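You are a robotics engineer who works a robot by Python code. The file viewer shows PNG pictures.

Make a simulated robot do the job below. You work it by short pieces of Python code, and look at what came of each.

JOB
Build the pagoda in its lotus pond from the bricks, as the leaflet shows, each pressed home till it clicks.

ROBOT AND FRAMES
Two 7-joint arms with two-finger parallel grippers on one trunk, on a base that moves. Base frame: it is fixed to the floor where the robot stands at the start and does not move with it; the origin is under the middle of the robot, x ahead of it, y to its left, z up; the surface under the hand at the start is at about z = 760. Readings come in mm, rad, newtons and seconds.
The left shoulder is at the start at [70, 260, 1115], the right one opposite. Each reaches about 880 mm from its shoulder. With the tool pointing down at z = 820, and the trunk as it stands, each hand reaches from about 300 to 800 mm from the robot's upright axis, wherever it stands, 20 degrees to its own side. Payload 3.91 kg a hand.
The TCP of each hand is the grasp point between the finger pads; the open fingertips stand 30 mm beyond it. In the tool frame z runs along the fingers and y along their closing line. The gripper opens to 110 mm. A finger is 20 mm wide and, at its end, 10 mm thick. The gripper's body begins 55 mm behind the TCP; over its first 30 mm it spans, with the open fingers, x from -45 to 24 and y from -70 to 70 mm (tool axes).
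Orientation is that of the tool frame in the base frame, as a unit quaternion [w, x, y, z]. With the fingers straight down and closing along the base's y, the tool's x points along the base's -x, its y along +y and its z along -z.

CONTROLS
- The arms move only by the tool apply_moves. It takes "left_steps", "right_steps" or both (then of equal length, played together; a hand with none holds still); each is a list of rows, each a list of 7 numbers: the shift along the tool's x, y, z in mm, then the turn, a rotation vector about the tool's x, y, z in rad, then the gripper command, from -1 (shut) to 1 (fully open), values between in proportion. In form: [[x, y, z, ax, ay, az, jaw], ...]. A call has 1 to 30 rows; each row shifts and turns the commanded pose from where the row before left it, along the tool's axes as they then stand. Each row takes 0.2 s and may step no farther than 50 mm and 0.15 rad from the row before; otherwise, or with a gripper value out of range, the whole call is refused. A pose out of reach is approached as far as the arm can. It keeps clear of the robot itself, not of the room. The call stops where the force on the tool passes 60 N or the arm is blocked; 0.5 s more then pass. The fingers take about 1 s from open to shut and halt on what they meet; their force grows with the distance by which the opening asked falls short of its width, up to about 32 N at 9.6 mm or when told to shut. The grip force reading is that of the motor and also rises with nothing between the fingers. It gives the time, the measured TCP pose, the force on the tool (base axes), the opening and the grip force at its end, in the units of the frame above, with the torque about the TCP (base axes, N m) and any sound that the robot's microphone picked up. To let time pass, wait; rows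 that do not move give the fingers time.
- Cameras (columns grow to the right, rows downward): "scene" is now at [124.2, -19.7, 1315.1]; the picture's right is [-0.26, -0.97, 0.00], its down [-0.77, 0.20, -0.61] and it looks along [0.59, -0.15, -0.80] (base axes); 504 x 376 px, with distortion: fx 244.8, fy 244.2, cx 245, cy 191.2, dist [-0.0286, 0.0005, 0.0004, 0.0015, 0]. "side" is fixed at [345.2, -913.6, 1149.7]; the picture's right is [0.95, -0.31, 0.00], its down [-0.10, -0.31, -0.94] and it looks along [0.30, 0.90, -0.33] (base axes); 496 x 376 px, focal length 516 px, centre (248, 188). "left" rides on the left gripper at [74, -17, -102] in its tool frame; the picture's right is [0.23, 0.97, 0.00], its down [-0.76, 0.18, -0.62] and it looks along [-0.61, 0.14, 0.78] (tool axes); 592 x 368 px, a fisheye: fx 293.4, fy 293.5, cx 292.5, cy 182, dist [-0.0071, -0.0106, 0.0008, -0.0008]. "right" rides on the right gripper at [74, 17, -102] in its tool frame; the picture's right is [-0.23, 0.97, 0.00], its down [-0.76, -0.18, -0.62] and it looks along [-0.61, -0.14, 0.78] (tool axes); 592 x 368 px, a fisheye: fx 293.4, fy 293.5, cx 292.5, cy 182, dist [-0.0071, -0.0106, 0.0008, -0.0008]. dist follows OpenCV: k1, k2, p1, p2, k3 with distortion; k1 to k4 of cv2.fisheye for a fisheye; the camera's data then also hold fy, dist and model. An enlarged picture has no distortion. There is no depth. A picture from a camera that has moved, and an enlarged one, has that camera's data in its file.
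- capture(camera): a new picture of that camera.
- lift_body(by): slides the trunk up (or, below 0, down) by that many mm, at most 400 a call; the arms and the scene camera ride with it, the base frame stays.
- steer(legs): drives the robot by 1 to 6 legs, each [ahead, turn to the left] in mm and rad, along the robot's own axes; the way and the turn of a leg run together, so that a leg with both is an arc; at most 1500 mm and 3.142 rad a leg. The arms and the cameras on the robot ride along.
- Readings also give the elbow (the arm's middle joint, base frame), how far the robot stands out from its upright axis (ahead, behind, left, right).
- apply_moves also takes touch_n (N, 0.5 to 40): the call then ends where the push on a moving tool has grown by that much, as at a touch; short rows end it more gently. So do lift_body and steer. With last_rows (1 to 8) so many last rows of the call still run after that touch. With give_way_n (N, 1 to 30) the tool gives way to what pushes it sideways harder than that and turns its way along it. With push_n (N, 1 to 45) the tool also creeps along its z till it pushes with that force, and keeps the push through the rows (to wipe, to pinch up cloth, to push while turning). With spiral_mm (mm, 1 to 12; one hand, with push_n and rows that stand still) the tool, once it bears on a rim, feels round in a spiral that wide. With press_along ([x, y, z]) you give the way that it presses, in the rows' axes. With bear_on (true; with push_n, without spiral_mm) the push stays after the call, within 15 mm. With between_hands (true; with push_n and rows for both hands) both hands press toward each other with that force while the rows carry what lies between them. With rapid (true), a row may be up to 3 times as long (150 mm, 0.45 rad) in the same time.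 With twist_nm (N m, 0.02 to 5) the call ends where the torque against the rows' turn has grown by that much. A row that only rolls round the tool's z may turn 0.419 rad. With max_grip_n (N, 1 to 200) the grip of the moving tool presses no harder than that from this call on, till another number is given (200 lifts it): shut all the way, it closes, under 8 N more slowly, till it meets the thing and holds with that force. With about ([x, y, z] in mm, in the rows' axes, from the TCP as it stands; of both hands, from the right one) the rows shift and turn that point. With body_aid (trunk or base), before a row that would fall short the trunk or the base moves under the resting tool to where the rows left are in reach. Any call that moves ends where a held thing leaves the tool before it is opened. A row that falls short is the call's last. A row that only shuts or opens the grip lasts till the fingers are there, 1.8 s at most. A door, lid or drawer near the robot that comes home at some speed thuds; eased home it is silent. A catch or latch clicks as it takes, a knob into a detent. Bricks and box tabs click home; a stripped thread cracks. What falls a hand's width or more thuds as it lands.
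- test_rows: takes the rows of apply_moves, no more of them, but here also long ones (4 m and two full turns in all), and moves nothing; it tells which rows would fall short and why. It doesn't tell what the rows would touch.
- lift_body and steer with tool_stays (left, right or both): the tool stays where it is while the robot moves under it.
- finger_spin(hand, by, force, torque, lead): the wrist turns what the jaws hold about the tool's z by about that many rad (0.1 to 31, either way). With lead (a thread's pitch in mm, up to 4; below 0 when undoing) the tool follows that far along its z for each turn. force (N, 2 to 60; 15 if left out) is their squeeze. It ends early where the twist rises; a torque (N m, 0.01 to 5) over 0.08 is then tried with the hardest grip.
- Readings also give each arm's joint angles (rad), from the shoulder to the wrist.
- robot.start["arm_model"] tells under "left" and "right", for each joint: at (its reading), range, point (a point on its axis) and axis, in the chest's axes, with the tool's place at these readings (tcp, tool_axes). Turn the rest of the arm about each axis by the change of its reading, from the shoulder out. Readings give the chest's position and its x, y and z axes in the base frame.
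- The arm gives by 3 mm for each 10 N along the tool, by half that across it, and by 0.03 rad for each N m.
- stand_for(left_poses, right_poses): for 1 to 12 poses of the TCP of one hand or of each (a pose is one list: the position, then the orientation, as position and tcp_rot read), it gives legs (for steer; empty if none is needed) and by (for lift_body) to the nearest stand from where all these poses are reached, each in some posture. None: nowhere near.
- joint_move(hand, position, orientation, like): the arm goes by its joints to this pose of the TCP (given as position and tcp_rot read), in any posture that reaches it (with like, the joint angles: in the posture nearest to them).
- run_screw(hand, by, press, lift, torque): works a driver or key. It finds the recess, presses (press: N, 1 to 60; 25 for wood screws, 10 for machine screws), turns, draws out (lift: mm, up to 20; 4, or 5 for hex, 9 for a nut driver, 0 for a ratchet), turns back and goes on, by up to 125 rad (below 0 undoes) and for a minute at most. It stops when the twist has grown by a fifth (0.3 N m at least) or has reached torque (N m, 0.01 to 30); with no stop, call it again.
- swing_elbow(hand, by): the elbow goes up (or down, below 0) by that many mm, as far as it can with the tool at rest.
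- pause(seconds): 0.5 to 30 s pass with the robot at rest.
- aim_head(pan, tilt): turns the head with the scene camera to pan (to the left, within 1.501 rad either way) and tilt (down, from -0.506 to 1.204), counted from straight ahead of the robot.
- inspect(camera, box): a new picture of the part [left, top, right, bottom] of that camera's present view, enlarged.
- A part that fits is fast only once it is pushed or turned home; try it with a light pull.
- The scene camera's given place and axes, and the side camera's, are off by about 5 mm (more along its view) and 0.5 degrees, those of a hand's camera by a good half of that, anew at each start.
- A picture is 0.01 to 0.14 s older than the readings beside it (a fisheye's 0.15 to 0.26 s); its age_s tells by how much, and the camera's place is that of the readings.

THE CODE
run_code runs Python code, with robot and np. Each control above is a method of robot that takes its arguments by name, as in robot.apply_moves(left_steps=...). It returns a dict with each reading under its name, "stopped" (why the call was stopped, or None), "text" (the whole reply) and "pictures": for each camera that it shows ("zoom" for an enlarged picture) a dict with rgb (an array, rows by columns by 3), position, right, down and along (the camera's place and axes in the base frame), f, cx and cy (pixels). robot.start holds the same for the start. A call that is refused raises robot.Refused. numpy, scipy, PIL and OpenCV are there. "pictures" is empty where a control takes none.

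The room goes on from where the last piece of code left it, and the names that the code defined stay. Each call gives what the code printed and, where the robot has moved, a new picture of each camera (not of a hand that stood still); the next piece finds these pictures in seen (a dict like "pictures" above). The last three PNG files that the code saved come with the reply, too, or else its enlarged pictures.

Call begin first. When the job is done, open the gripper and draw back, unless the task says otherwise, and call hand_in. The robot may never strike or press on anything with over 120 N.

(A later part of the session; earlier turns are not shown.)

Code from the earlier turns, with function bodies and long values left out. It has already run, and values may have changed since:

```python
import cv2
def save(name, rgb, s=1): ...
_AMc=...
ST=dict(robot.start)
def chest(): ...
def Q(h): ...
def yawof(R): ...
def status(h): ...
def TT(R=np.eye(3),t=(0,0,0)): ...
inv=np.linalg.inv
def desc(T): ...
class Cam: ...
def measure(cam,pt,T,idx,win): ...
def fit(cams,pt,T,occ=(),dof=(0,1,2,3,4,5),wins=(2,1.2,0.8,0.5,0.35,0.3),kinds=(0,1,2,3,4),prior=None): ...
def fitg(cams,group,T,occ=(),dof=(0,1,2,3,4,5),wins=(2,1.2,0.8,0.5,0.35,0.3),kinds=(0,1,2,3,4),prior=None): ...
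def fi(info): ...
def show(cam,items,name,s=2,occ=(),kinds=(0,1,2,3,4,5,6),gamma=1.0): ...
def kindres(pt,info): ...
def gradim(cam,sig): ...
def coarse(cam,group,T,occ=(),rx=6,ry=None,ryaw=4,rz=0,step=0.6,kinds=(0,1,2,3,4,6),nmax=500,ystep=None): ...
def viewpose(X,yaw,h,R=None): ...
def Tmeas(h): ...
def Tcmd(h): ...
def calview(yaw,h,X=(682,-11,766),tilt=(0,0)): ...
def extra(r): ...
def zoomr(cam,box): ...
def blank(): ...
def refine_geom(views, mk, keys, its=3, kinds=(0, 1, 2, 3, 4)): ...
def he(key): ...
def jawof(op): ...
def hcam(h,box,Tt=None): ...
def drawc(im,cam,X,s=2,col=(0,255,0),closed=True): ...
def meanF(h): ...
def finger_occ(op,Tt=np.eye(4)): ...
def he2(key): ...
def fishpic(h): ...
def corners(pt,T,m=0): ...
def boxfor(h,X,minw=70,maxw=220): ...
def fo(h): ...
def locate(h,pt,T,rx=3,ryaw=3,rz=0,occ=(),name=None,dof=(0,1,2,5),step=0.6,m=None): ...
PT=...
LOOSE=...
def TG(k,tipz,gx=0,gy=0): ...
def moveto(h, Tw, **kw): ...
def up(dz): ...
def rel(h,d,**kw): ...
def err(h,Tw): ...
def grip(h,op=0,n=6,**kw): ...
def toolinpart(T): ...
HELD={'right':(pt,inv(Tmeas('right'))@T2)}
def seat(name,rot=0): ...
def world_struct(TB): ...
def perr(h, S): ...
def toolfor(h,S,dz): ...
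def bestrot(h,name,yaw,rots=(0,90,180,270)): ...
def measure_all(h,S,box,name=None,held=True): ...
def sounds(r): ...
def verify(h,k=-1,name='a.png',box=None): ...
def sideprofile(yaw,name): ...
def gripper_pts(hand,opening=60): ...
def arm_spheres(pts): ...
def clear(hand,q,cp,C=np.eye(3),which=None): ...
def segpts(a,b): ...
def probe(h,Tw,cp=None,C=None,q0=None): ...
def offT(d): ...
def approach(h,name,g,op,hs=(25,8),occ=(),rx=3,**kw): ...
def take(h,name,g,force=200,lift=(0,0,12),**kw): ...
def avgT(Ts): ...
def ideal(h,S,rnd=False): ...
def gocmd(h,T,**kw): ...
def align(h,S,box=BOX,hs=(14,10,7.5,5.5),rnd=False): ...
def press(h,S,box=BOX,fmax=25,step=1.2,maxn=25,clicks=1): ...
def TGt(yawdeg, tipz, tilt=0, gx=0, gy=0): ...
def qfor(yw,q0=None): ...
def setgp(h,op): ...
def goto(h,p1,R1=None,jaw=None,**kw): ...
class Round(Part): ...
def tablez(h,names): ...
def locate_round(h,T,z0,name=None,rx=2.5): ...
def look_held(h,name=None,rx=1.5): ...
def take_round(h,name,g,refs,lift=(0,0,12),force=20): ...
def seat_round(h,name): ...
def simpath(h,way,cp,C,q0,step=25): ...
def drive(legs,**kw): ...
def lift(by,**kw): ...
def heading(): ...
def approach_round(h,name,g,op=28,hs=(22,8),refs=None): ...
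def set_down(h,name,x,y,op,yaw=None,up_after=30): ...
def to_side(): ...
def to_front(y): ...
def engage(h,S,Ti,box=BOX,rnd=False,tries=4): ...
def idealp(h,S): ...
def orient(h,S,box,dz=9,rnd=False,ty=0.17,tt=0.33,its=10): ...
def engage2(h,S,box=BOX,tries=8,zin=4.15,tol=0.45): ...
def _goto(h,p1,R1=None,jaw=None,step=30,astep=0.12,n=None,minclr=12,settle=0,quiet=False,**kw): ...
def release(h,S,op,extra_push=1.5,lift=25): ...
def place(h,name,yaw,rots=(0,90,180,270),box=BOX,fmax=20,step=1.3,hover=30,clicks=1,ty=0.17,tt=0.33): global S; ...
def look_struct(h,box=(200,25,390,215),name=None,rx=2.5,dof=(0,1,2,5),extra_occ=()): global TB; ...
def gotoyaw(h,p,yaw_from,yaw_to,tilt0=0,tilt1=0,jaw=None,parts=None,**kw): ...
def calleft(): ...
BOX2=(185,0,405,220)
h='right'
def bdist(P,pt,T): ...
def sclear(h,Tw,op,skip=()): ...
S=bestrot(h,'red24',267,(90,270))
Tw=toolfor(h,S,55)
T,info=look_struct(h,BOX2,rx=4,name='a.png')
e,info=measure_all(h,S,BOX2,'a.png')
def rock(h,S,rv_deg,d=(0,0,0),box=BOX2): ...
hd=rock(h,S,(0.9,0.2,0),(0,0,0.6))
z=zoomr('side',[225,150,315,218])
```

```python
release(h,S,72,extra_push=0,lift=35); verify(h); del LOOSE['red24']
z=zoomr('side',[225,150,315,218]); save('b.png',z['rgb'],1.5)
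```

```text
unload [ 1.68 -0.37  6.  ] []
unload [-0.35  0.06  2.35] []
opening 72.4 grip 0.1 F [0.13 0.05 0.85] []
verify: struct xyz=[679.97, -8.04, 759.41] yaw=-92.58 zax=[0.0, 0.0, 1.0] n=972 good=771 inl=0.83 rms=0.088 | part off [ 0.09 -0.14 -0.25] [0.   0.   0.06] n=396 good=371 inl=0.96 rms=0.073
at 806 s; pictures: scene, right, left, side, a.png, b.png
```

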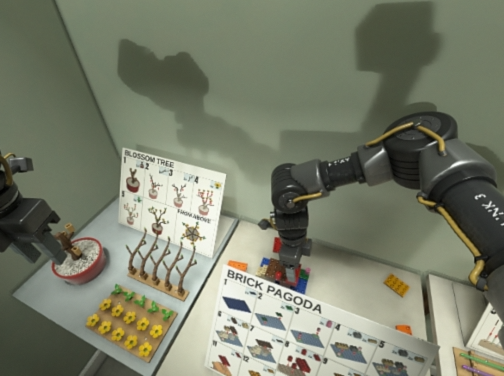

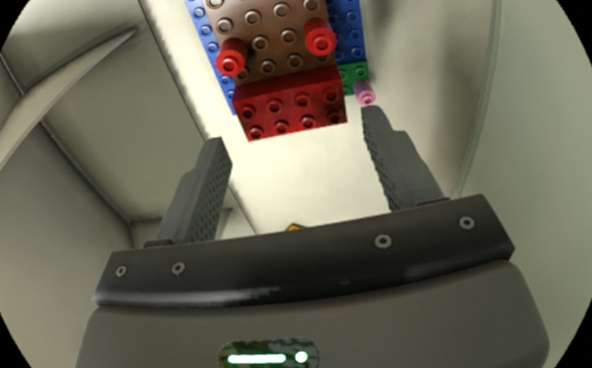

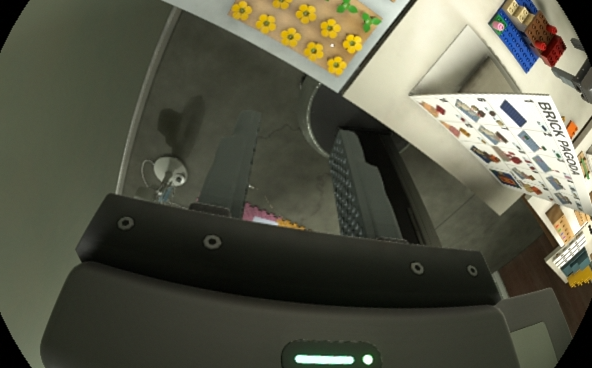

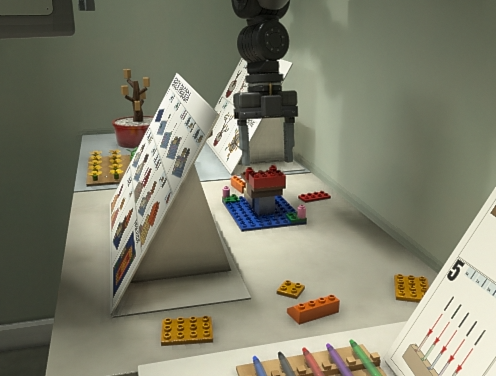

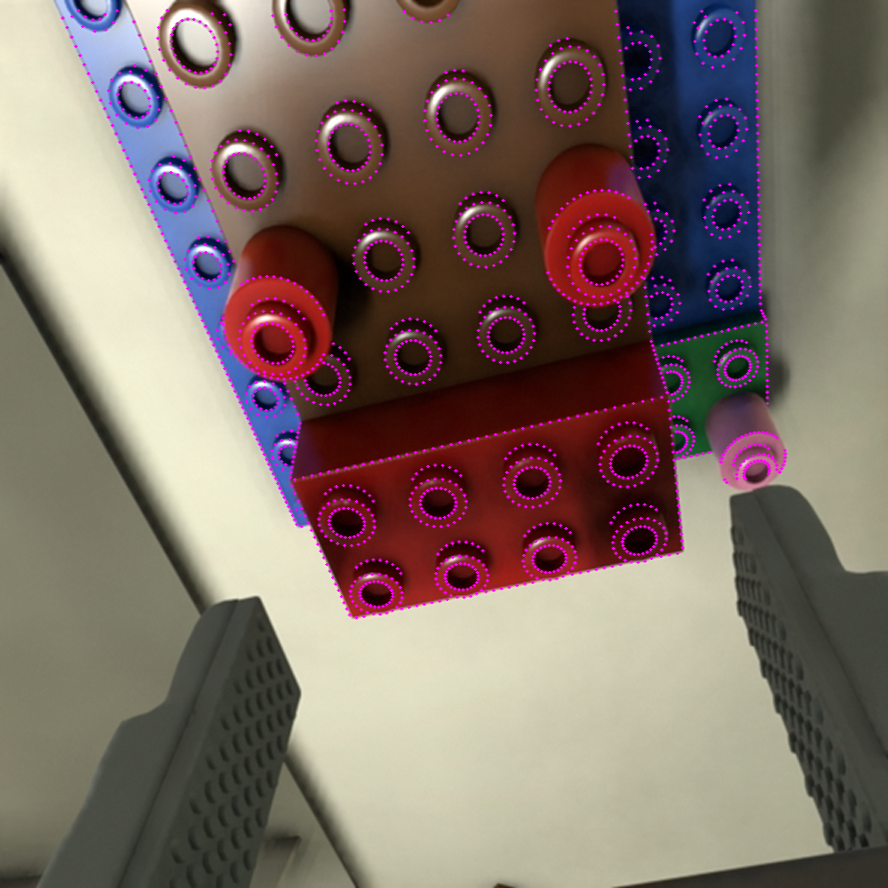

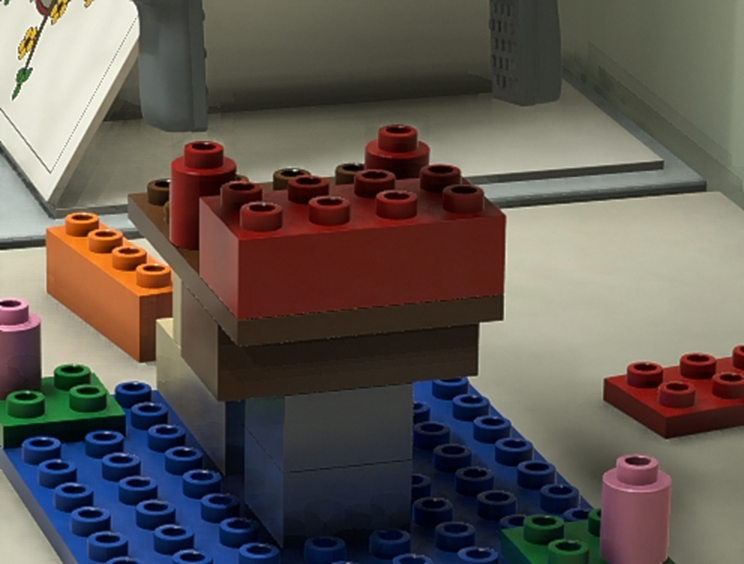

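```python
cp,C=chest()
for name in ('yelB','yelF'):
    T=LOOSE[name][1]
    for k in range(4):
        for tilt in (0,4,8,12,16):
            op=60.5 if k%2 else 45
            g=TGt(90*k,6.5,tilt); Tw=T@g; yw=yawof(Tw[:3,:3])%360; setgp(h,op)
            if name=='yelF' and tilt>0: continue
            for dzc in ((0,) if name=='yelB' else (0,60,115)):
                o=probe(h,Tw,cp+[0,0,dzc],C,q0=qfor(yw)); print(name,k,tilt,round(yw),dzc,o[0],o[1],o[2])
```

```text
yelB 0 0 59 0 True [ 1.41  0.98 -2.29  1.44 -0.72  0.01  1.48] {'wall': (7, 1)}
yelB 0 4 59 0 True [ 1.4   1.03 -2.28  1.48 -0.65 -0.01  1.45] {'wall': (16, 4)}
yelB 0 8 59 0 True [ 1.38  1.08 -2.27  1.5  -0.57 -0.01  1.42] {'wall': (25, 8)}
yelB 0 12 59 0 True [ 1.36  1.12 -2.26  1.52 -0.49 -0.01  1.38] {'wall': (32, 10), 'pens': (71, 52)}
yelB 0 16 59 0 True [ 1.33  1.16 -2.25  1.53 -0.4  -0.    1.35] {'wall': (39, 12), 'pens': (60, 44)}
yelB 1 0 149 0 True [ 1.41  0.98 -2.29  1.44 -0.72  0.01 -0.09] {'wall': (7, 2)}
yelB 1 4 149 0 True [ 1.4   0.97 -2.28  1.38 -0.73  0.12 -0.13] {'wall': (-4, 3)}
yelB 1 8 149 0 True [ 1.39  0.95 -2.28  1.3  -0.74  0.24 -0.16] {'wall': (-17, 2)}
yelB 1 12 149 0 True [ 1.37  0.93 -2.28  1.22 -0.75  0.36 -0.2 ] {'wall': (-30, 2)}
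yelB 1 16 149 0 True [ 1.36  0.9  -2.29  1.13 -0.76  0.48 -0.24] {'wall': (-43, 2)}
yelB 2 0 239 0 True [ 1.41  0.98 -2.29  1.44 -0.72  0.01 -1.66] {'wall': (7, 1)}
yelB 2 4 239 0 True [ 1.42  0.92 -2.3   1.41 -0.78  0.03 -1.63] {'wall': (-2, 1)}
yelB 2 8 239 0 True [ 1.42  0.87 -2.32  1.36 -0.84  0.06 -1.61] {'wall': (-9, 1)}
yelB 2 12 239 0 True [ 1.42  0.81 -2.34  1.31 -0.9   0.1  -1.59] {'wall': (-16, 1)}
yelB 2 16 239 0 True [ 1.41  0.74 -2.36  1.25 -0.96  0.14 -1.58] {'wall': (-22, 1)}
yelB 3 0 329 0 False [ 1.53  0.86 -2.56  1.5  -0.59  0.01 -2.99] {'wall': (16, 18)}
yelB 3 4 329 0 False [ 1.53  0.87 -2.56  1.54 -0.59 -0.09 -2.99] {'wall': (24, 23)}
yelB 3 8 329 0 False [ 1.53  0.87 -2.56  1.58 -0.6  -0.19 -2.99] {'wall': (33, 27)}
yelB 3 12 329 0 False [ 1.53  0.88 -2.56  1.62 -0.59 -0.28 -2.99] {'wall': (42, 31)}
yelB 3 16 329 0 False [ 1.52  0.88 -2.56  1.65 -0.59 -0.38 -2.99] {'wall': (51, 34)}
yelF 0 0 348 0 False [-0.53  0.84  0.06  2.42 -1.46 -0.87 -2.99] {'leaf': (9, 1), 'stand': (77, 36)}
yelF 0 0 348 60 False [ 1.28  0.67 -2.56  2.26 -0.23 -0.94 -2.99] {'leaf': (-33, 1), 'stand': (17, 1)}
yelF 0 0 348 115 False [ 0.94  0.69 -2.56  1.97 -0.43 -0.89 -2.99] {'leaf': (-45, 1), 'stand': (38, 35)}
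yelF 1 0 78 0 True [ 0.78  1.24 -2.09  2.32 -0.48 -0.93  1.19] {'leaf': (13, 12)}
yelF 1 0 78 60 True [ 0.76  1.12 -2.22  2.12 -0.24 -0.86  1.08] {'leaf': (13, 12)}
yelF 1 0 78 115 True [ 0.74  0.98 -2.32  1.93 -0.1  -0.78  1.09] {'leaf': (13, 12)}
yelF 2 0 168 0 True [ 0.78  1.24 -2.09  2.32 -0.48 -0.93 -0.38] {'leaf': (13, 1)}
yelF 2 0 168 60 True [ 0.76  1.12 -2.22  2.12 -0.24 -0.87 -0.49] {'leaf': (13, 1)}
yelF 2 0 168 115 True [ 0.74  0.98 -2.32  1.93 -0.1  -0.78 -0.48] {'leaf': (13, 1)}
yelF 3 0 258 0 True [ 0.78  1.24 -2.09  2.32 -0.48 -0.93 -1.95] {'leaf': (13, 1), 'stand': (81, 26)}
yelF 3 0 258 60 True [ 0.76  1.12 -2.22  2.12 -0.24 -0.86 -2.06] {'leaf': (13, 1), 'stand': (81, 26)}
yelF 3 0 258 115 True [ 0.74  0.98 -2.32  1.93 -0.1  -0.78 -2.05] {'leaf': (13, 1), 'stand': (81, 26)}
at 806 s; pictures: none, as the robot has not moved
```

```python
rel(h,(0,0,40),step=20)
goto(h,(700,-150,950),267,jaw=jawof(60.5))
gotoyaw(h,(690,-220,930),267,78)
status(h)
g=TG(1,6.5,0,-8); Tw=LOOSE['yelF'][1]@g; print(desc(Tw),yawof(Tw[:3,:3]))
cp,C=chest(); setgp(h,61); print(_AMc[h][5].T)
p=Tw[:3,3]
for dzc in (0,80):
    print(dzc); simpath(h,[((690,-220,930),78),((660,-300,900),78),((620,-410,880),78),((480,-430,860),78),(p+[0,-20,45],78),(p+[0,0,20],78),(p,78)],cp+[0,0,dzc],C,Q(h))
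```

```text
right t=816.2 p=[ 691.5 -221.8  931.7] yaw=77.98 zax=[0.0028, -0.0003, -1.0] open=60.2 grip=0.1 F=[0.1, -0.5, -0.6] stop=None
   q=[ 1.54  0.94 -1.94  2.08 -1.24 -0.2   1.75] chest=[ 166.8  -75.  1294.2] clr={}
xyz=[450.98, -366.34, 796.96] yaw=-101.67 zax=[0.0, 0.0, -1.0] 78.32859326868326
[[-1.15 -0.4  -2.57  0.03 -1.47 -2.01 -3.  ]
 [ 2.97  2.57  2.57  2.51  1.47  2.01  3.  ]]
0
   [ 660. -300.  900.] 78 True margin 0.25 [ 1.47  1.15 -1.99  2.15 -1.15 -0.31  1.58] elbow [ 639. -512. 1263.] {}
   [ 620. -410.  880.] 78 True margin 0.34 [ 1.39  1.48 -2.05  2.15 -1.01 -0.35  1.21] elbow [ 549. -598. 1269.] {}
   [ 480. -430.  860.] 78 True margin 0.13 [ 1.17  1.62 -2.27  2.39 -0.63 -0.69  1.04] elbow [ 493. -629. 1274.] {}
   [ 450.98 -386.34  841.96] 78 True margin 0.08 [ 1.07  1.4  -2.36  2.44 -0.47 -0.89  1.14] elbow [ 551. -591. 1234.] {'leaf': 40}
   [ 450.98 -366.34  816.96] 78 True margin 0.1 [ 1.02  1.27 -2.36  2.38 -0.41 -0.93  1.2 ] elbow [ 579. -562. 1205.] {'leaf': 20}
   [ 450.98 -366.34  796.96] 78 True margin 0.19 [ 0.96  1.23 -2.35  2.32 -0.33 -0.92  1.15] elbow [ 581. -556. 1192.] {'leaf': 20}
80
   [ 660. -300.  900.] 78 True margin 0.42 [ 1.27  1.08 -2.02  1.96 -0.94 -0.39  1.43] elbow [ 646. -493. 1301.] {}
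   [ 620. -410.  880.] 78 True margin 0.47 [ 1.16  1.34 -2.09  1.96 -0.71 -0.39  1.1 ] elbow [ 578. -571. 1315.] {}
   [ 480. -430.  860.] 78 True margin 0.32 [ 0.87  1.4  -2.25  2.16 -0.26 -0.68  0.91] elbow [ 541. -596. 1304.] {}
   [ 450.98 -386.34  841.96] 78 True margin 0.3 [ 0.79  1.24 -2.26  2.19 -0.19 -0.84  0.99] elbow [ 565. -564. 1259.] {'leaf': 40}
   [ 450.98 -366.34  816.96] 78 True margin 0.31 [ 0.77  1.14 -2.25  2.13 -0.2  -0.86  1.06] elbow [ 579. -539. 1231.] {'leaf': 20}
   [ 450.98 -366.34  796.96] 78 True margin 0.31 [ 0.73  1.1  -2.25  2.06 -0.16 -0.83  1.05] elbow [ 579. -530. 1217.] {'leaf': 20}
at 816 s; pictures: scene, right, side
```

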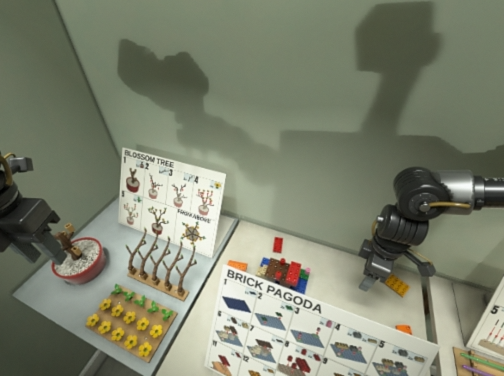

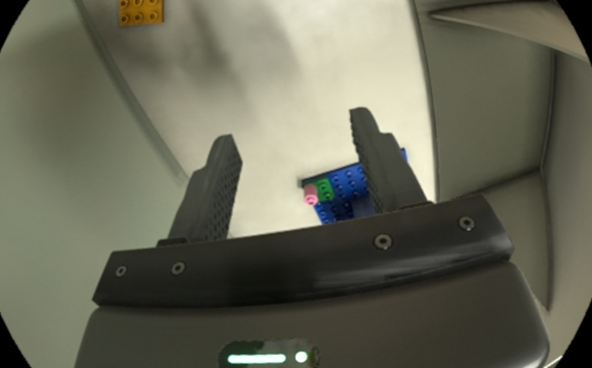

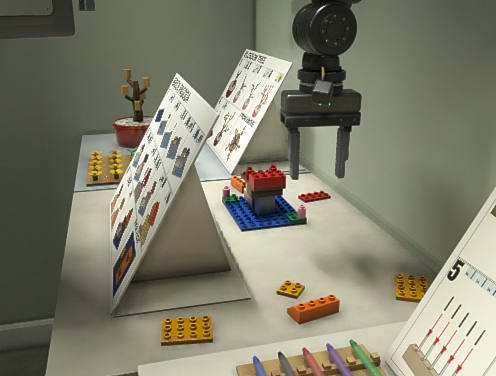

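```python
lift(80,tool_stays='right'); status(h)
goto(h,(660,-300,900),78)
goto(h,(620,-410,880),78)
goto(h,(480,-430,860),78); status(h)
moveto(h,up(40)@TT(t=(0,-15,0))@Tw,settle=3,step=15); status(h)
T,info=locate(h,PT['p43'],LOOSE['yelF'][1],rx=4,name='a.png'); print(desc(T),fi(info)); LOOSE['yelF']=('p43',T)
```

```text
lift None [167.2, -75.6, 1373.3] []
right t=818.1 p=[ 691.3 -221.4  931.2] yaw=77.82 zax=[0.0028, -0.0003, -1.0] open=60.2 grip=0.1 F=[-0.1, -0.8, 0.2] stop=None
   q=[ 1.37  0.89 -1.98  1.92 -1.07 -0.3   1.62] chest=[ 167.2  -75.6 1373.3] clr={}
right t=822.4 p=[ 480.1 -431.3  859.7] yaw=78.30 zax=[0.0013, -0.0016, -1.0] open=60.2 grip=0.1 F=[0.7, -0.2, 0.0] stop=None
   q=[ 0.81  1.4  -2.18  2.15 -0.26 -0.68  0.9 ] chest=[ 166.1  -77.2 1375.7] clr={}
right t=824.0 p=[ 450.6 -381.4  835.7] yaw=78.30 zax=[0.0013, -0.0016, -1.0] open=60.2 grip=0.1 F=[0.3, 0.0, 0.0] stop=None
   q=[ 0.72  1.23 -2.17  2.17 -0.22 -0.85  0.99] chest=[ 165.7  -77.6 1375.7] clr={'leaf': (45, 37)}
xyz=[452.83, -358.18, 759.05] yaw=-11.74 zax=[0.0, 0.0, 1.0] n=550 good=527 inl=0.99 rms=0.050
at 824 s; pictures: scene, right, left, side, a.png
```

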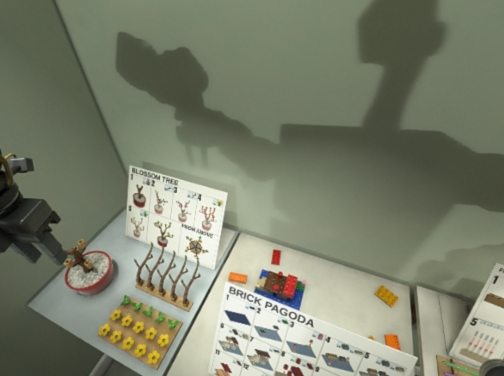

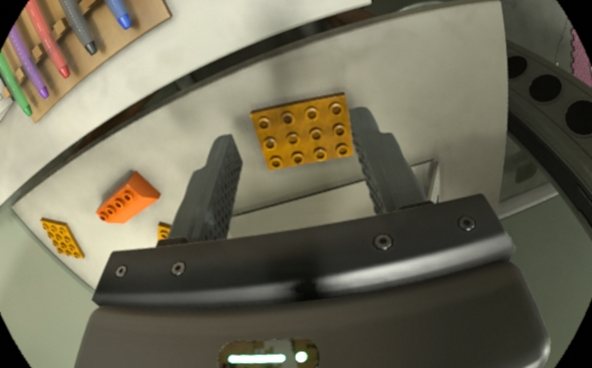

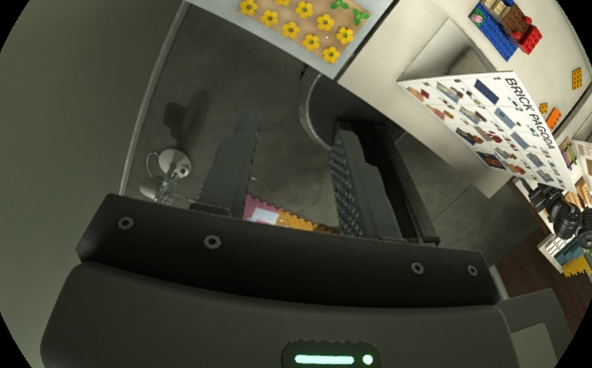

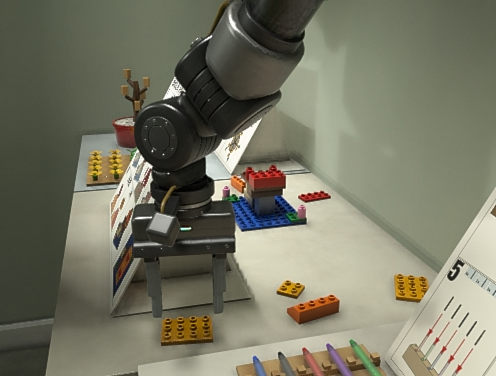

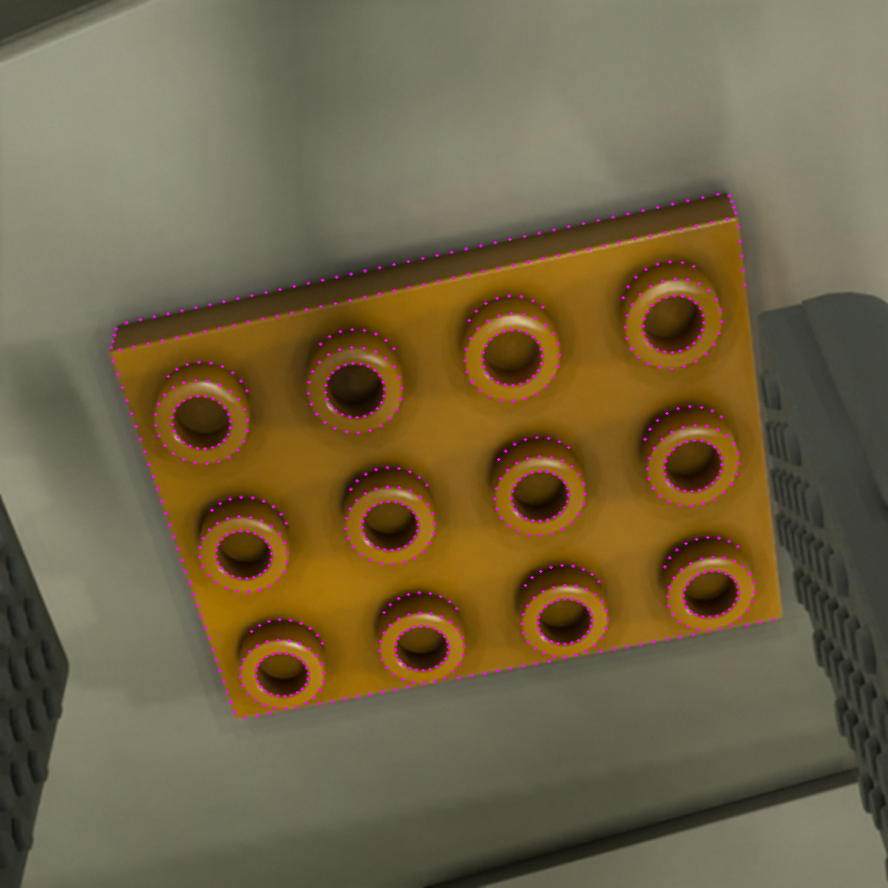

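```python
approach(h,'yelF',g,60.5,hs=(18,7))
take(h,'yelF',g,force=20,lift=(0,0,14))
```

```text
yelF xyz=[453.13, -358.54, 760.32] yaw=-11.73 zax=[0.0, 0.0, 1.0] n=549 good=532 inl=0.99 rms=0.055 err [-0.89  0.13  0.02  0.09  0.07 -0.03]
yelF xyz=[453.69, -358.39, 760.47] yaw=-11.61 zax=[0.0, 0.0, 1.0] n=531 good=512 inl=0.99 rms=0.060 err [ 0.58 -0.23  0.17 -0.34 -0.13 -0.  ]
F [-0.11  0.04 -0.58]
before xyz=[0.46, -8.02, 37.03] yaw=-89.95 zax=[0.0, 0.0, -1.0] n=526 good=496 inl=0.97 rms=0.064
opening 56.9 grip 18.3 F [-0.03 -0.21  0.32] []
after xyz=[-0.16, -8.05, 37.0] yaw=-90.00 zax=[0.0, 0.0, -1.0] n=520 good=491 inl=0.97 rms=0.065
held xyz=[-0.29, -8.06, 37.22] yaw=-90.05 zax=[0.0019, -0.0019, -1.0] n=520 good=494 inl=0.98 rms=0.065 56.9
right t=830.6 p=[ 451.5 -365.7  810.9] yaw=78.39 zax=[0.0, 0.0, -1.0] open=56.9 grip=18.5 F=[0.1, 0.1, -0.4] stop=None
   q=[ 0.68  1.14 -2.14  2.1  -0.23 -0.85  1.03] chest=[ 165.9  -77.4 1375.6] clr={'leaf': (25, 21)}
at 831 s; pictures: scene, right, side, a.png
```

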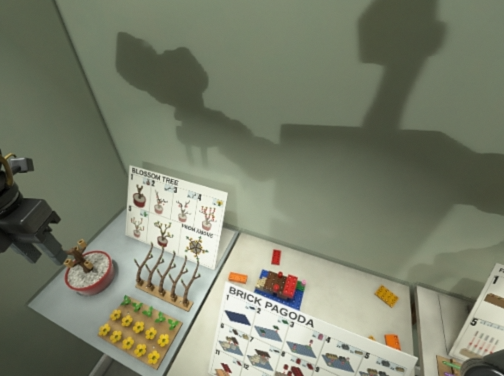

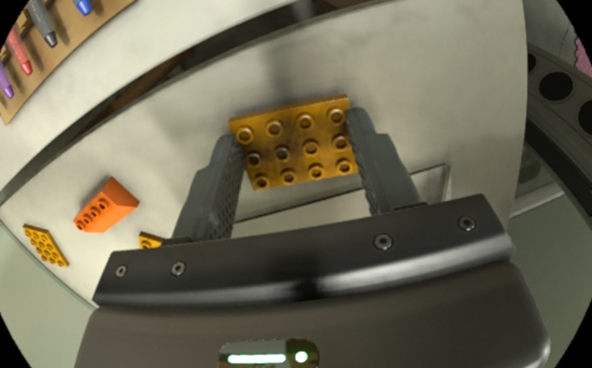

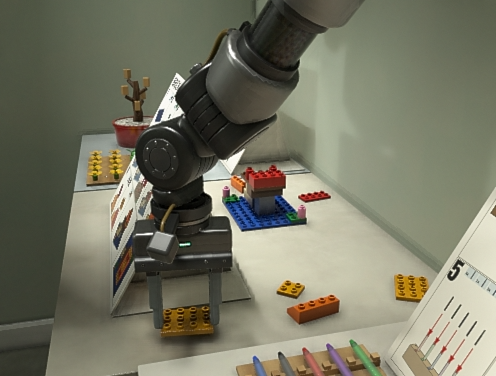

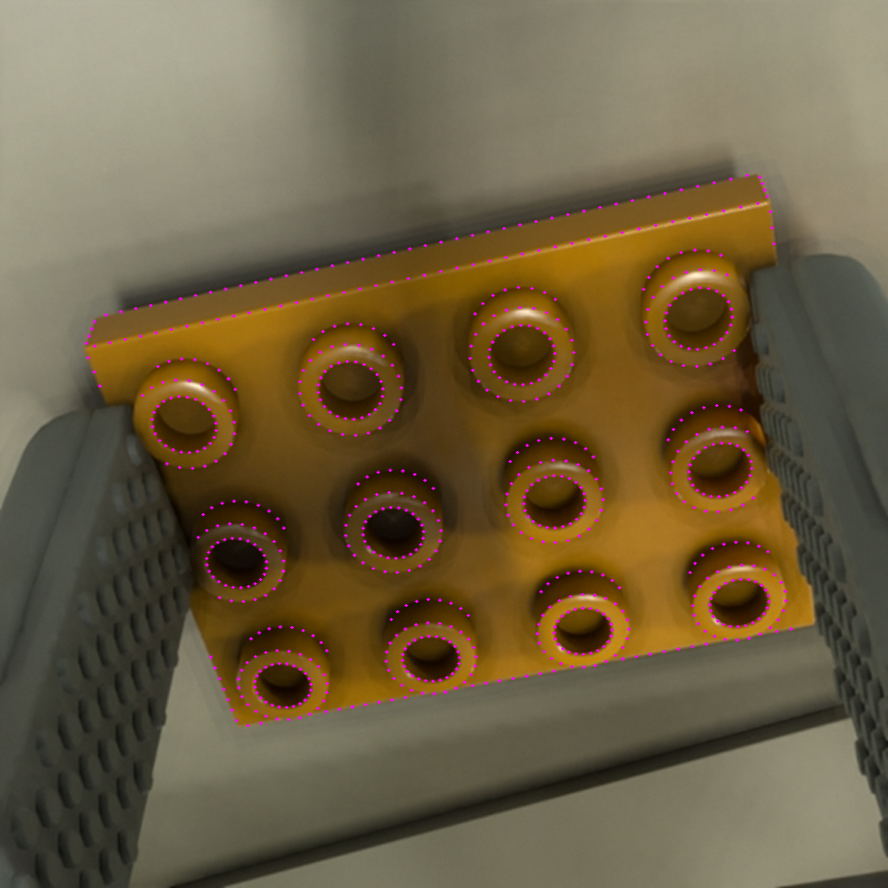

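```python
rel(h,(0,-20,30),step=12)
goto(h,(480,-430,865),78)
goto(h,(620,-410,885),78)
goto(h,(680,-260,930),78)
lift(-80,tool_stays='right')
gotoyaw(h,(690,-150,950),78,177)
S=bestrot(h,'yel1',177,(0,180)); Tw=toolfor(h,S,50); print(desc(Tw),yawof(Tw[:3,:3]))
moveto(h,Tw); moveto(h,toolfor(h,S,28),settle=3,step=10); status(h)
T,info=look_held(h); print(desc(inv(HELD[h][1])),fi(info))
T,info=look_struct(h,BOX2,rx=4,name='a.png'); print(desc(T),fi(info))
```

```text
lift None [167.8, -75.2, 1295.3] []
xyz=[663.53, -24.09, 937.03] yaw=-2.47 zax=[0.0019, 0.0019, -1.0] 177.5322212751233
right t=844.8 p=[661.9 -23.9 914.5] yaw=177.59 zax=[-0.002, 0.0, -1.0] open=56.9 grip=19.2 F=[0.2, 0.4, 0.0] stop=None
   q=[ 1.53  0.37 -1.96  1.82 -1.19 -0.13  0.33] chest=[ 166.6  -75.5 1296. ] clr={'wall': (71, 100)}
xyz=[-0.21, -8.16, 37.15] yaw=-90.02 zax=[-0.0002, -0.0015, -1.0] n=520 good=448 inl=0.89 rms=0.063
xyz=[680.48, -8.49, 759.45] yaw=-92.64 zax=[0.0, 0.0, 1.0] n=1642 good=1262 inl=0.80 rms=0.099
at 845 s; pictures: scene, right, left, side, a.png
```

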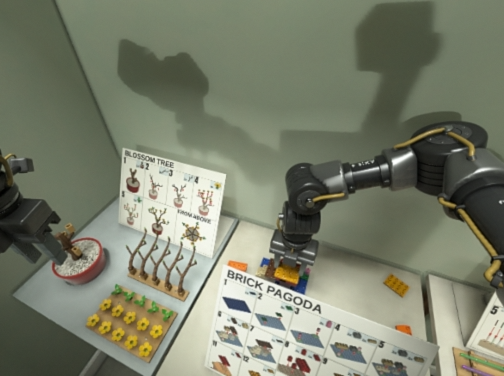

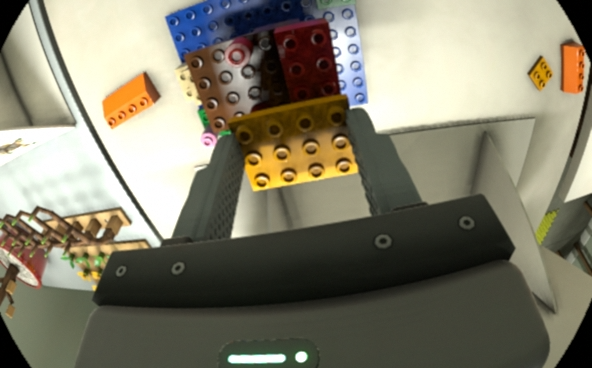

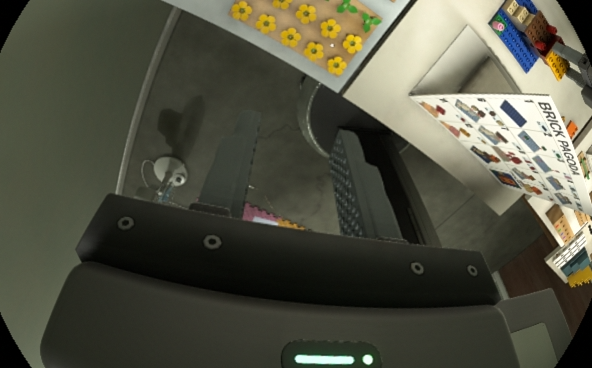

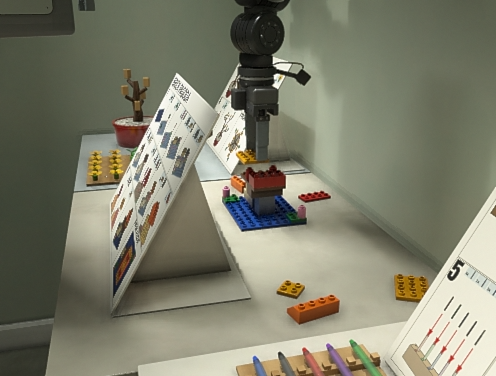

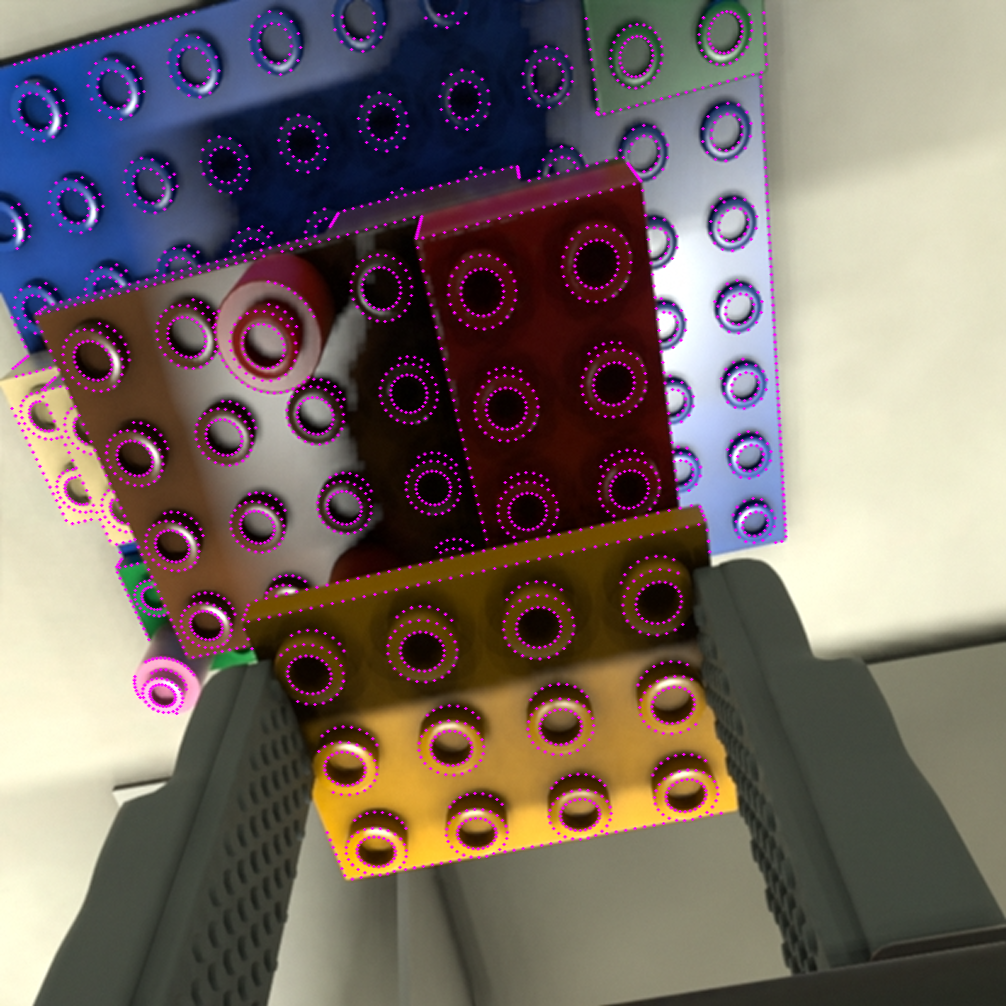

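```python
moveto(h,toolfor(h,S,15),settle=3,step=8); hd=[]
ok=orient(h,S,BOX2) and engage2(h,S,BOX2); print(ok)
e,info=measure_all(h,S,BOX2,'a.png'); print(e,meanF(h))
z=zoomr('side',[225,145,315,213]); save('b.png',z['rgb'],1.5)
```

```text
orient [-0.32 -0.33 15.09  0.18 -0.07 -0.21] n=1521 good=1163 inl=0.81 rms=0.097
orient [-0.54  0.02  9.18 -0.29 -0.31 -0.25] n=1449 good=1143 inl=0.83 rms=0.097
orient [ 0.37  0.36  9.52 -0.2   0.15  0.04] n=1457 good=1081 inl=0.78 rms=0.102
hover [-0.43 -0.27  7.25 -0.2   0.16 -0.01] n=1419 good=1070 inl=0.80 rms=0.101 [ 0.03  0.32 -0.29]
hover [-0.24 -0.61  5.64 -0.19  0.16 -0.01] n=1404 good=1048 inl=0.79 rms=0.099 [-0.32  0.35 -0.02]
engage [ 0.    0.12  3.42 -0.05  0.15  0.  ] [-0.85 -0.16  2.01] []
True
[-0.    0.1   3.44 -0.06  0.16  0.02] [-0.85 -0.16  2.01]
at 852 s; pictures: scene, right, side, a.png, b.png
```

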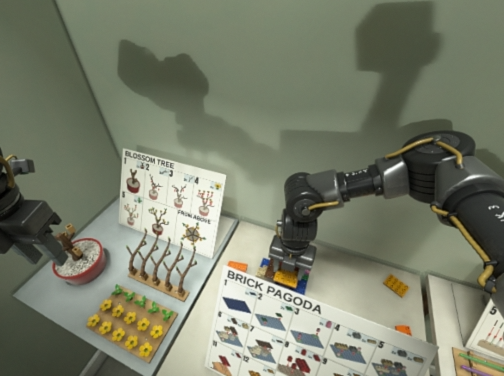

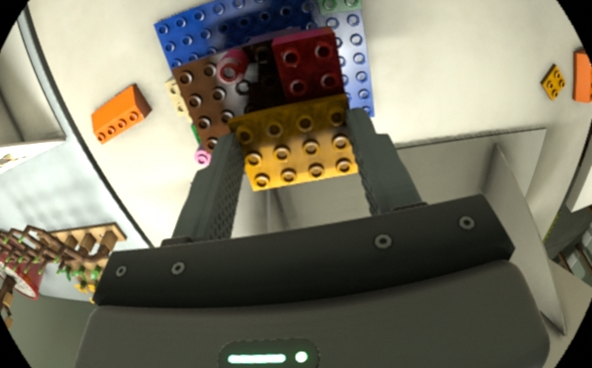

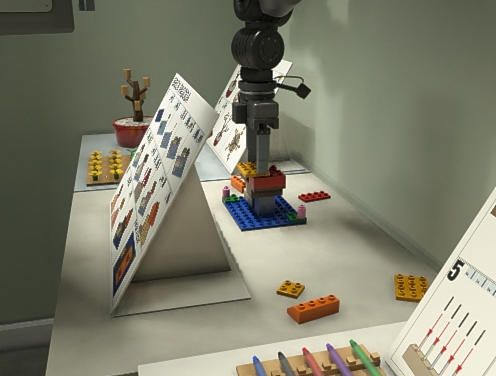

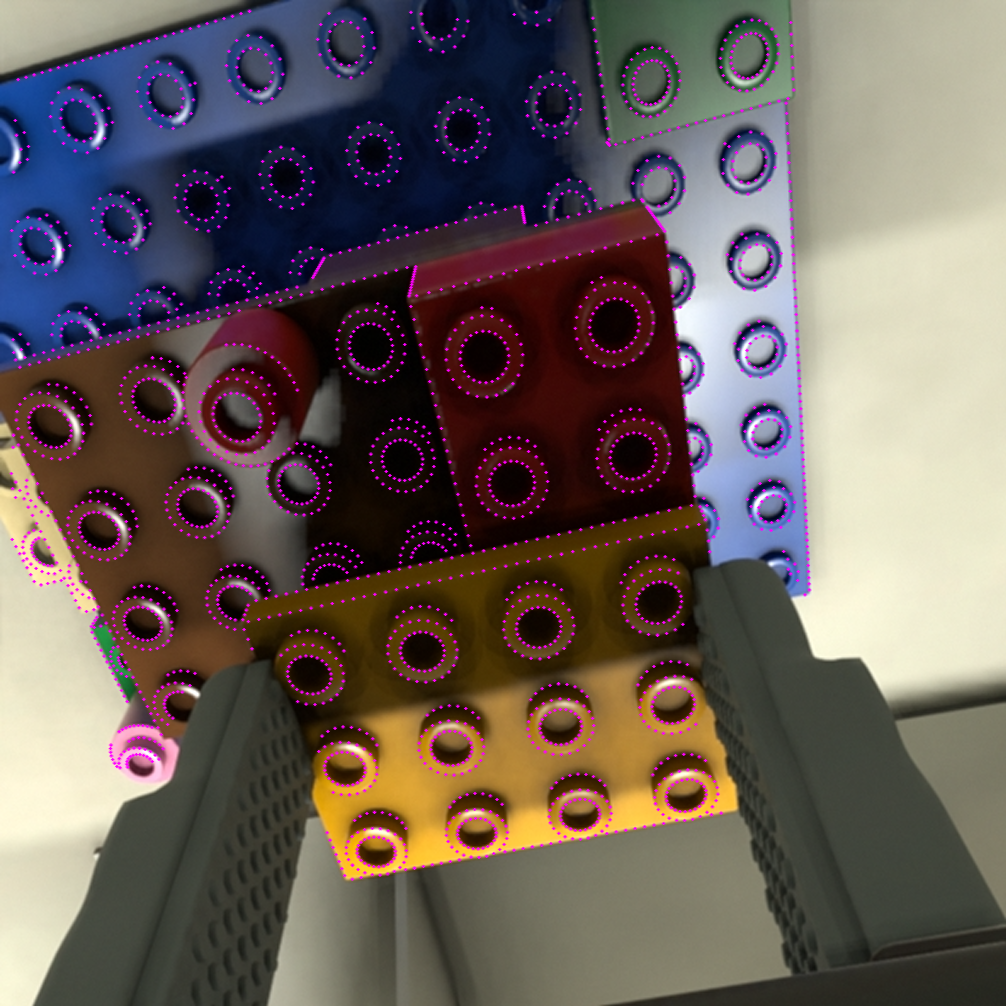

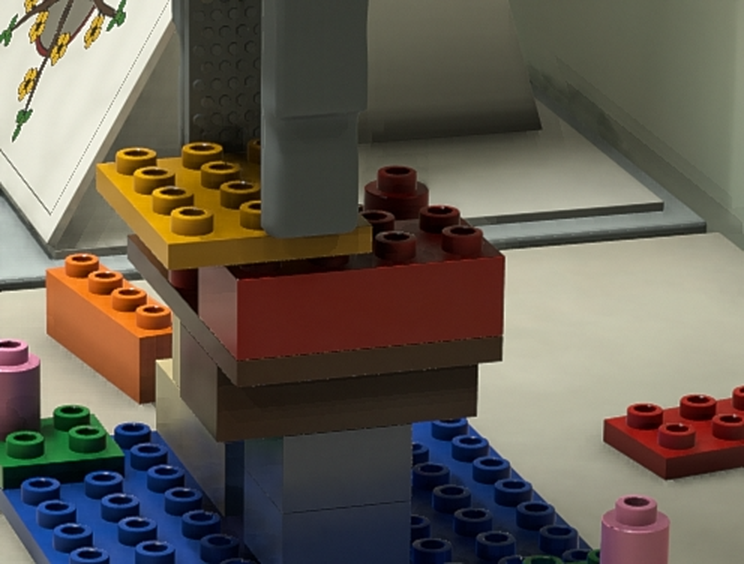

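```python
hd=press(h,S,BOX2,fmax=21,step=1.5); print(hd)
z=zoomr('side',[225,145,315,213]); save('b.png',z['rgb'],1.5)
```

```text
0 F [-0.65 -0.53  4.74] tq [-0.01, 0.04, -0.01] e [-0.01  0.14  3.21 -0.17  0.16 -0.01] Hz 37.1 []
1 F [-0.73 -0.89  7.23] tq [-0.05, 0.03, -0.01] e [-0.03  0.15  2.99 -0.16  0.17 -0.01] Hz 37.1 []
2 F [-0.17 -0.92  9.82] tq [-0.08, 0.08, 0.0] e [ 0.02  0.12  2.94 -0.17  0.27  0.01] Hz 37.1 []
3 F [-0.85 -1.37 13.13] tq [-0.17, 0.06, -0.03] e [ 0.02  0.2   2.45 -0.28  0.75 -0.01] Hz 36.9 []
4 F [-0.45 -0.93 12.11] tq [-0.16, 0.05, -0.02] e [ 0.03  0.21  0.43 -0.3   0.88  0.02] Hz 37.1 []
5 F [-0.44 -1.14 14.32] tq [-0.18, 0.07, -0.01] e [ 0.03  0.18  0.48 -0.24  0.92  0.04] Hz 36.9 []
6 F [-0.25 -2.24 16.61] tq [-0.12, 0.01, 0.01] e [ 0.03  0.24  0.09 -0.03  0.71  0.08] Hz 36.9 []
7 F [-1.44 -1.28 19.72] tq [-0.02, 0.03, -0.04] e [-0.01  0.24 -0.33  0.02  0.03  0.04] Hz 36.7 ['heard: click']
['heard: click']
at 860 s; pictures: scene, right, side, b.png
```

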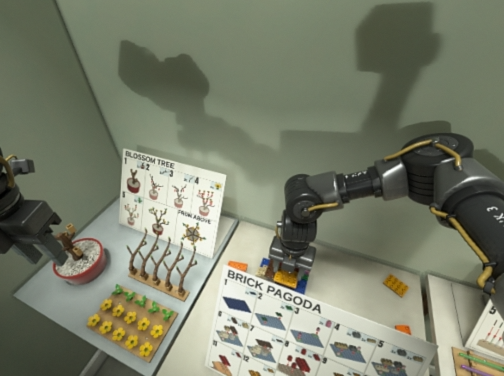

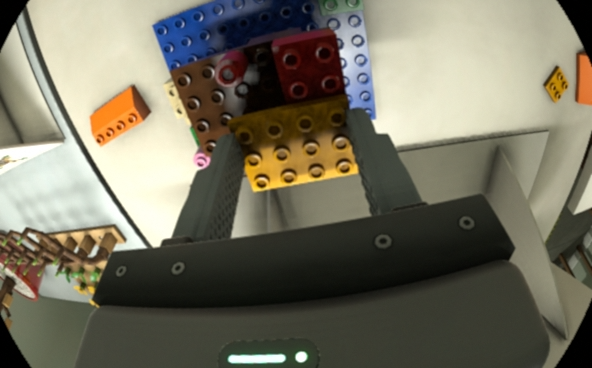

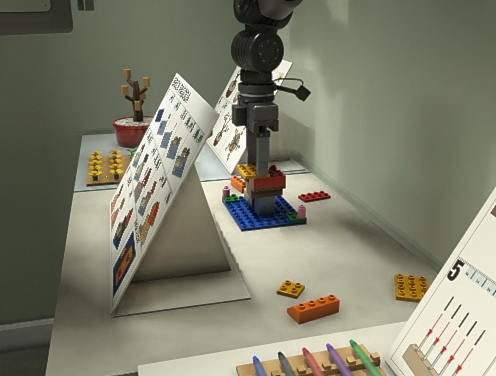

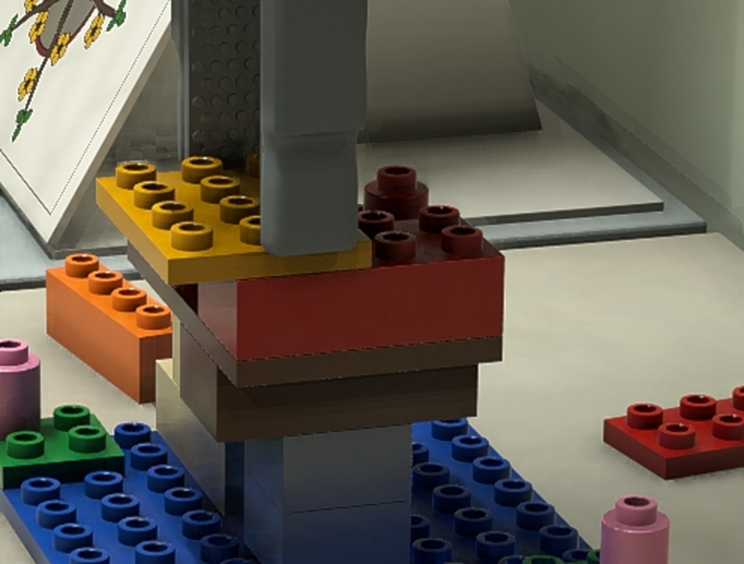

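```python
release(h,S,66,extra_push=1.5,lift=30); verify(h,name='b.png'); del LOOSE['yelF']
rel(h,(0,0,35),step=20)
goto(h,(700,-160,950),177)
gotoyaw(h,(720,-300,900),177,59,jaw=jawof(56))
T=LOOSE['yelB'][1]
for tilt in (12,14,16):
    g=TGt(0,1.3+10*np.sin(np.radians(tilt)),tilt,-14,0); setgp(h,56)
    for dz in (60,25,0):
        Tw=offT(dz)@T@g; print(tilt,dz,Tw[:3,3].round(),probe(h,Tw)[::2],sclear(h,Tw,56,['yelB']))
g=TGt(0,1.3+10*np.sin(np.radians(13)),13,-14,0)
moveto(h,offT(50)@T@g,settle=3); status(h)
T,info=locate(h,PT['p43'],T,rx=4,name='a.png'); print(desc(T),fi(info))
```

```text
extra [-0.51 -3.1  23.66] []
unload [-0.77 -0.39  4.09] []
unload [-0.52 -0.65  2.52] []
opening 65.7 grip 0.1 F [-0.06 -0.38  2.78] []
verify: struct xyz=[681.71, -4.65, 759.59] yaw=-93.10 zax=[0.0, 0.0, 1.0] n=1379 good=1078 inl=0.82 rms=0.094 | part off [-0.01  0.03  0.1 ] [0.   0.   0.04] n=553 good=478 inl=0.91 rms=0.084
12 60 [ 775. -377.  854.] (True, {'wall': (38, 16), 'pens': (74, 51)}) {'struct': 255.6, 'table': 62.5}
12 25 [ 775. -377.  819.] (True, {'wall': (38, 16), 'pens': (66, 46)}) {'struct': 253.7, 'table': 27.5}
12 0 [ 775. -377.  794.] (True, {'wall': (38, 16), 'pens': (60, 42)}) {'struct': 253.4, 'table': 2.5}
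14 60 [ 774. -378.  854.] (True, {'wall': (42, 17), 'pens': (69, 48)}) {'struct': 255.8, 'table': 62.5}
14 25 [ 774. -378.  819.] (True, {'wall': (42, 18), 'pens': (62, 42)}) {'struct': 253.8, 'table': 27.5}
14 0 [ 774. -378.  794.] (True, {'wall': (42, 17), 'pens': (55, 38)}) {'struct': 253.4, 'table': 2.5}
16 60 [ 774. -379.  854.] (True, {'wall': (45, 19), 'pens': (64, 46)}) {'struct': 255.9, 'table': 62.5}
16 25 [ 774. -379.  819.] (True, {'wall': (45, 19), 'pens': (57, 39)}) {'struct': 253.9, 'table': 27.5}
16 0 [ 774. -379.  794.] (True, {'wall': (45, 19), 'pens': (51, 34)}) {'struct': 253.5, 'table': 2.5}
right t=876.1 p=[ 774.3 -377.8  843.7] yaw=58.46 zax=[0.1193, 0.1897, -0.9746] open=56.0 grip=0.1 F=[-0.3, -0.2, -0.1] stop=None
   q=[ 1.32  1.27 -2.01  1.64 -0.68 -0.06  1.31] chest=[ 166.1  -73.6 1296.7] clr={'wall': (41, 18), 'pens': (71, 50)}
xyz=[783.9, -359.83, 760.24] yaw=58.75 zax=[0.0, 0.0, 1.0] n=572 good=551 inl=0.98 rms=0.061
at 876 s; pictures: scene, right, side, b.png, a.png
```

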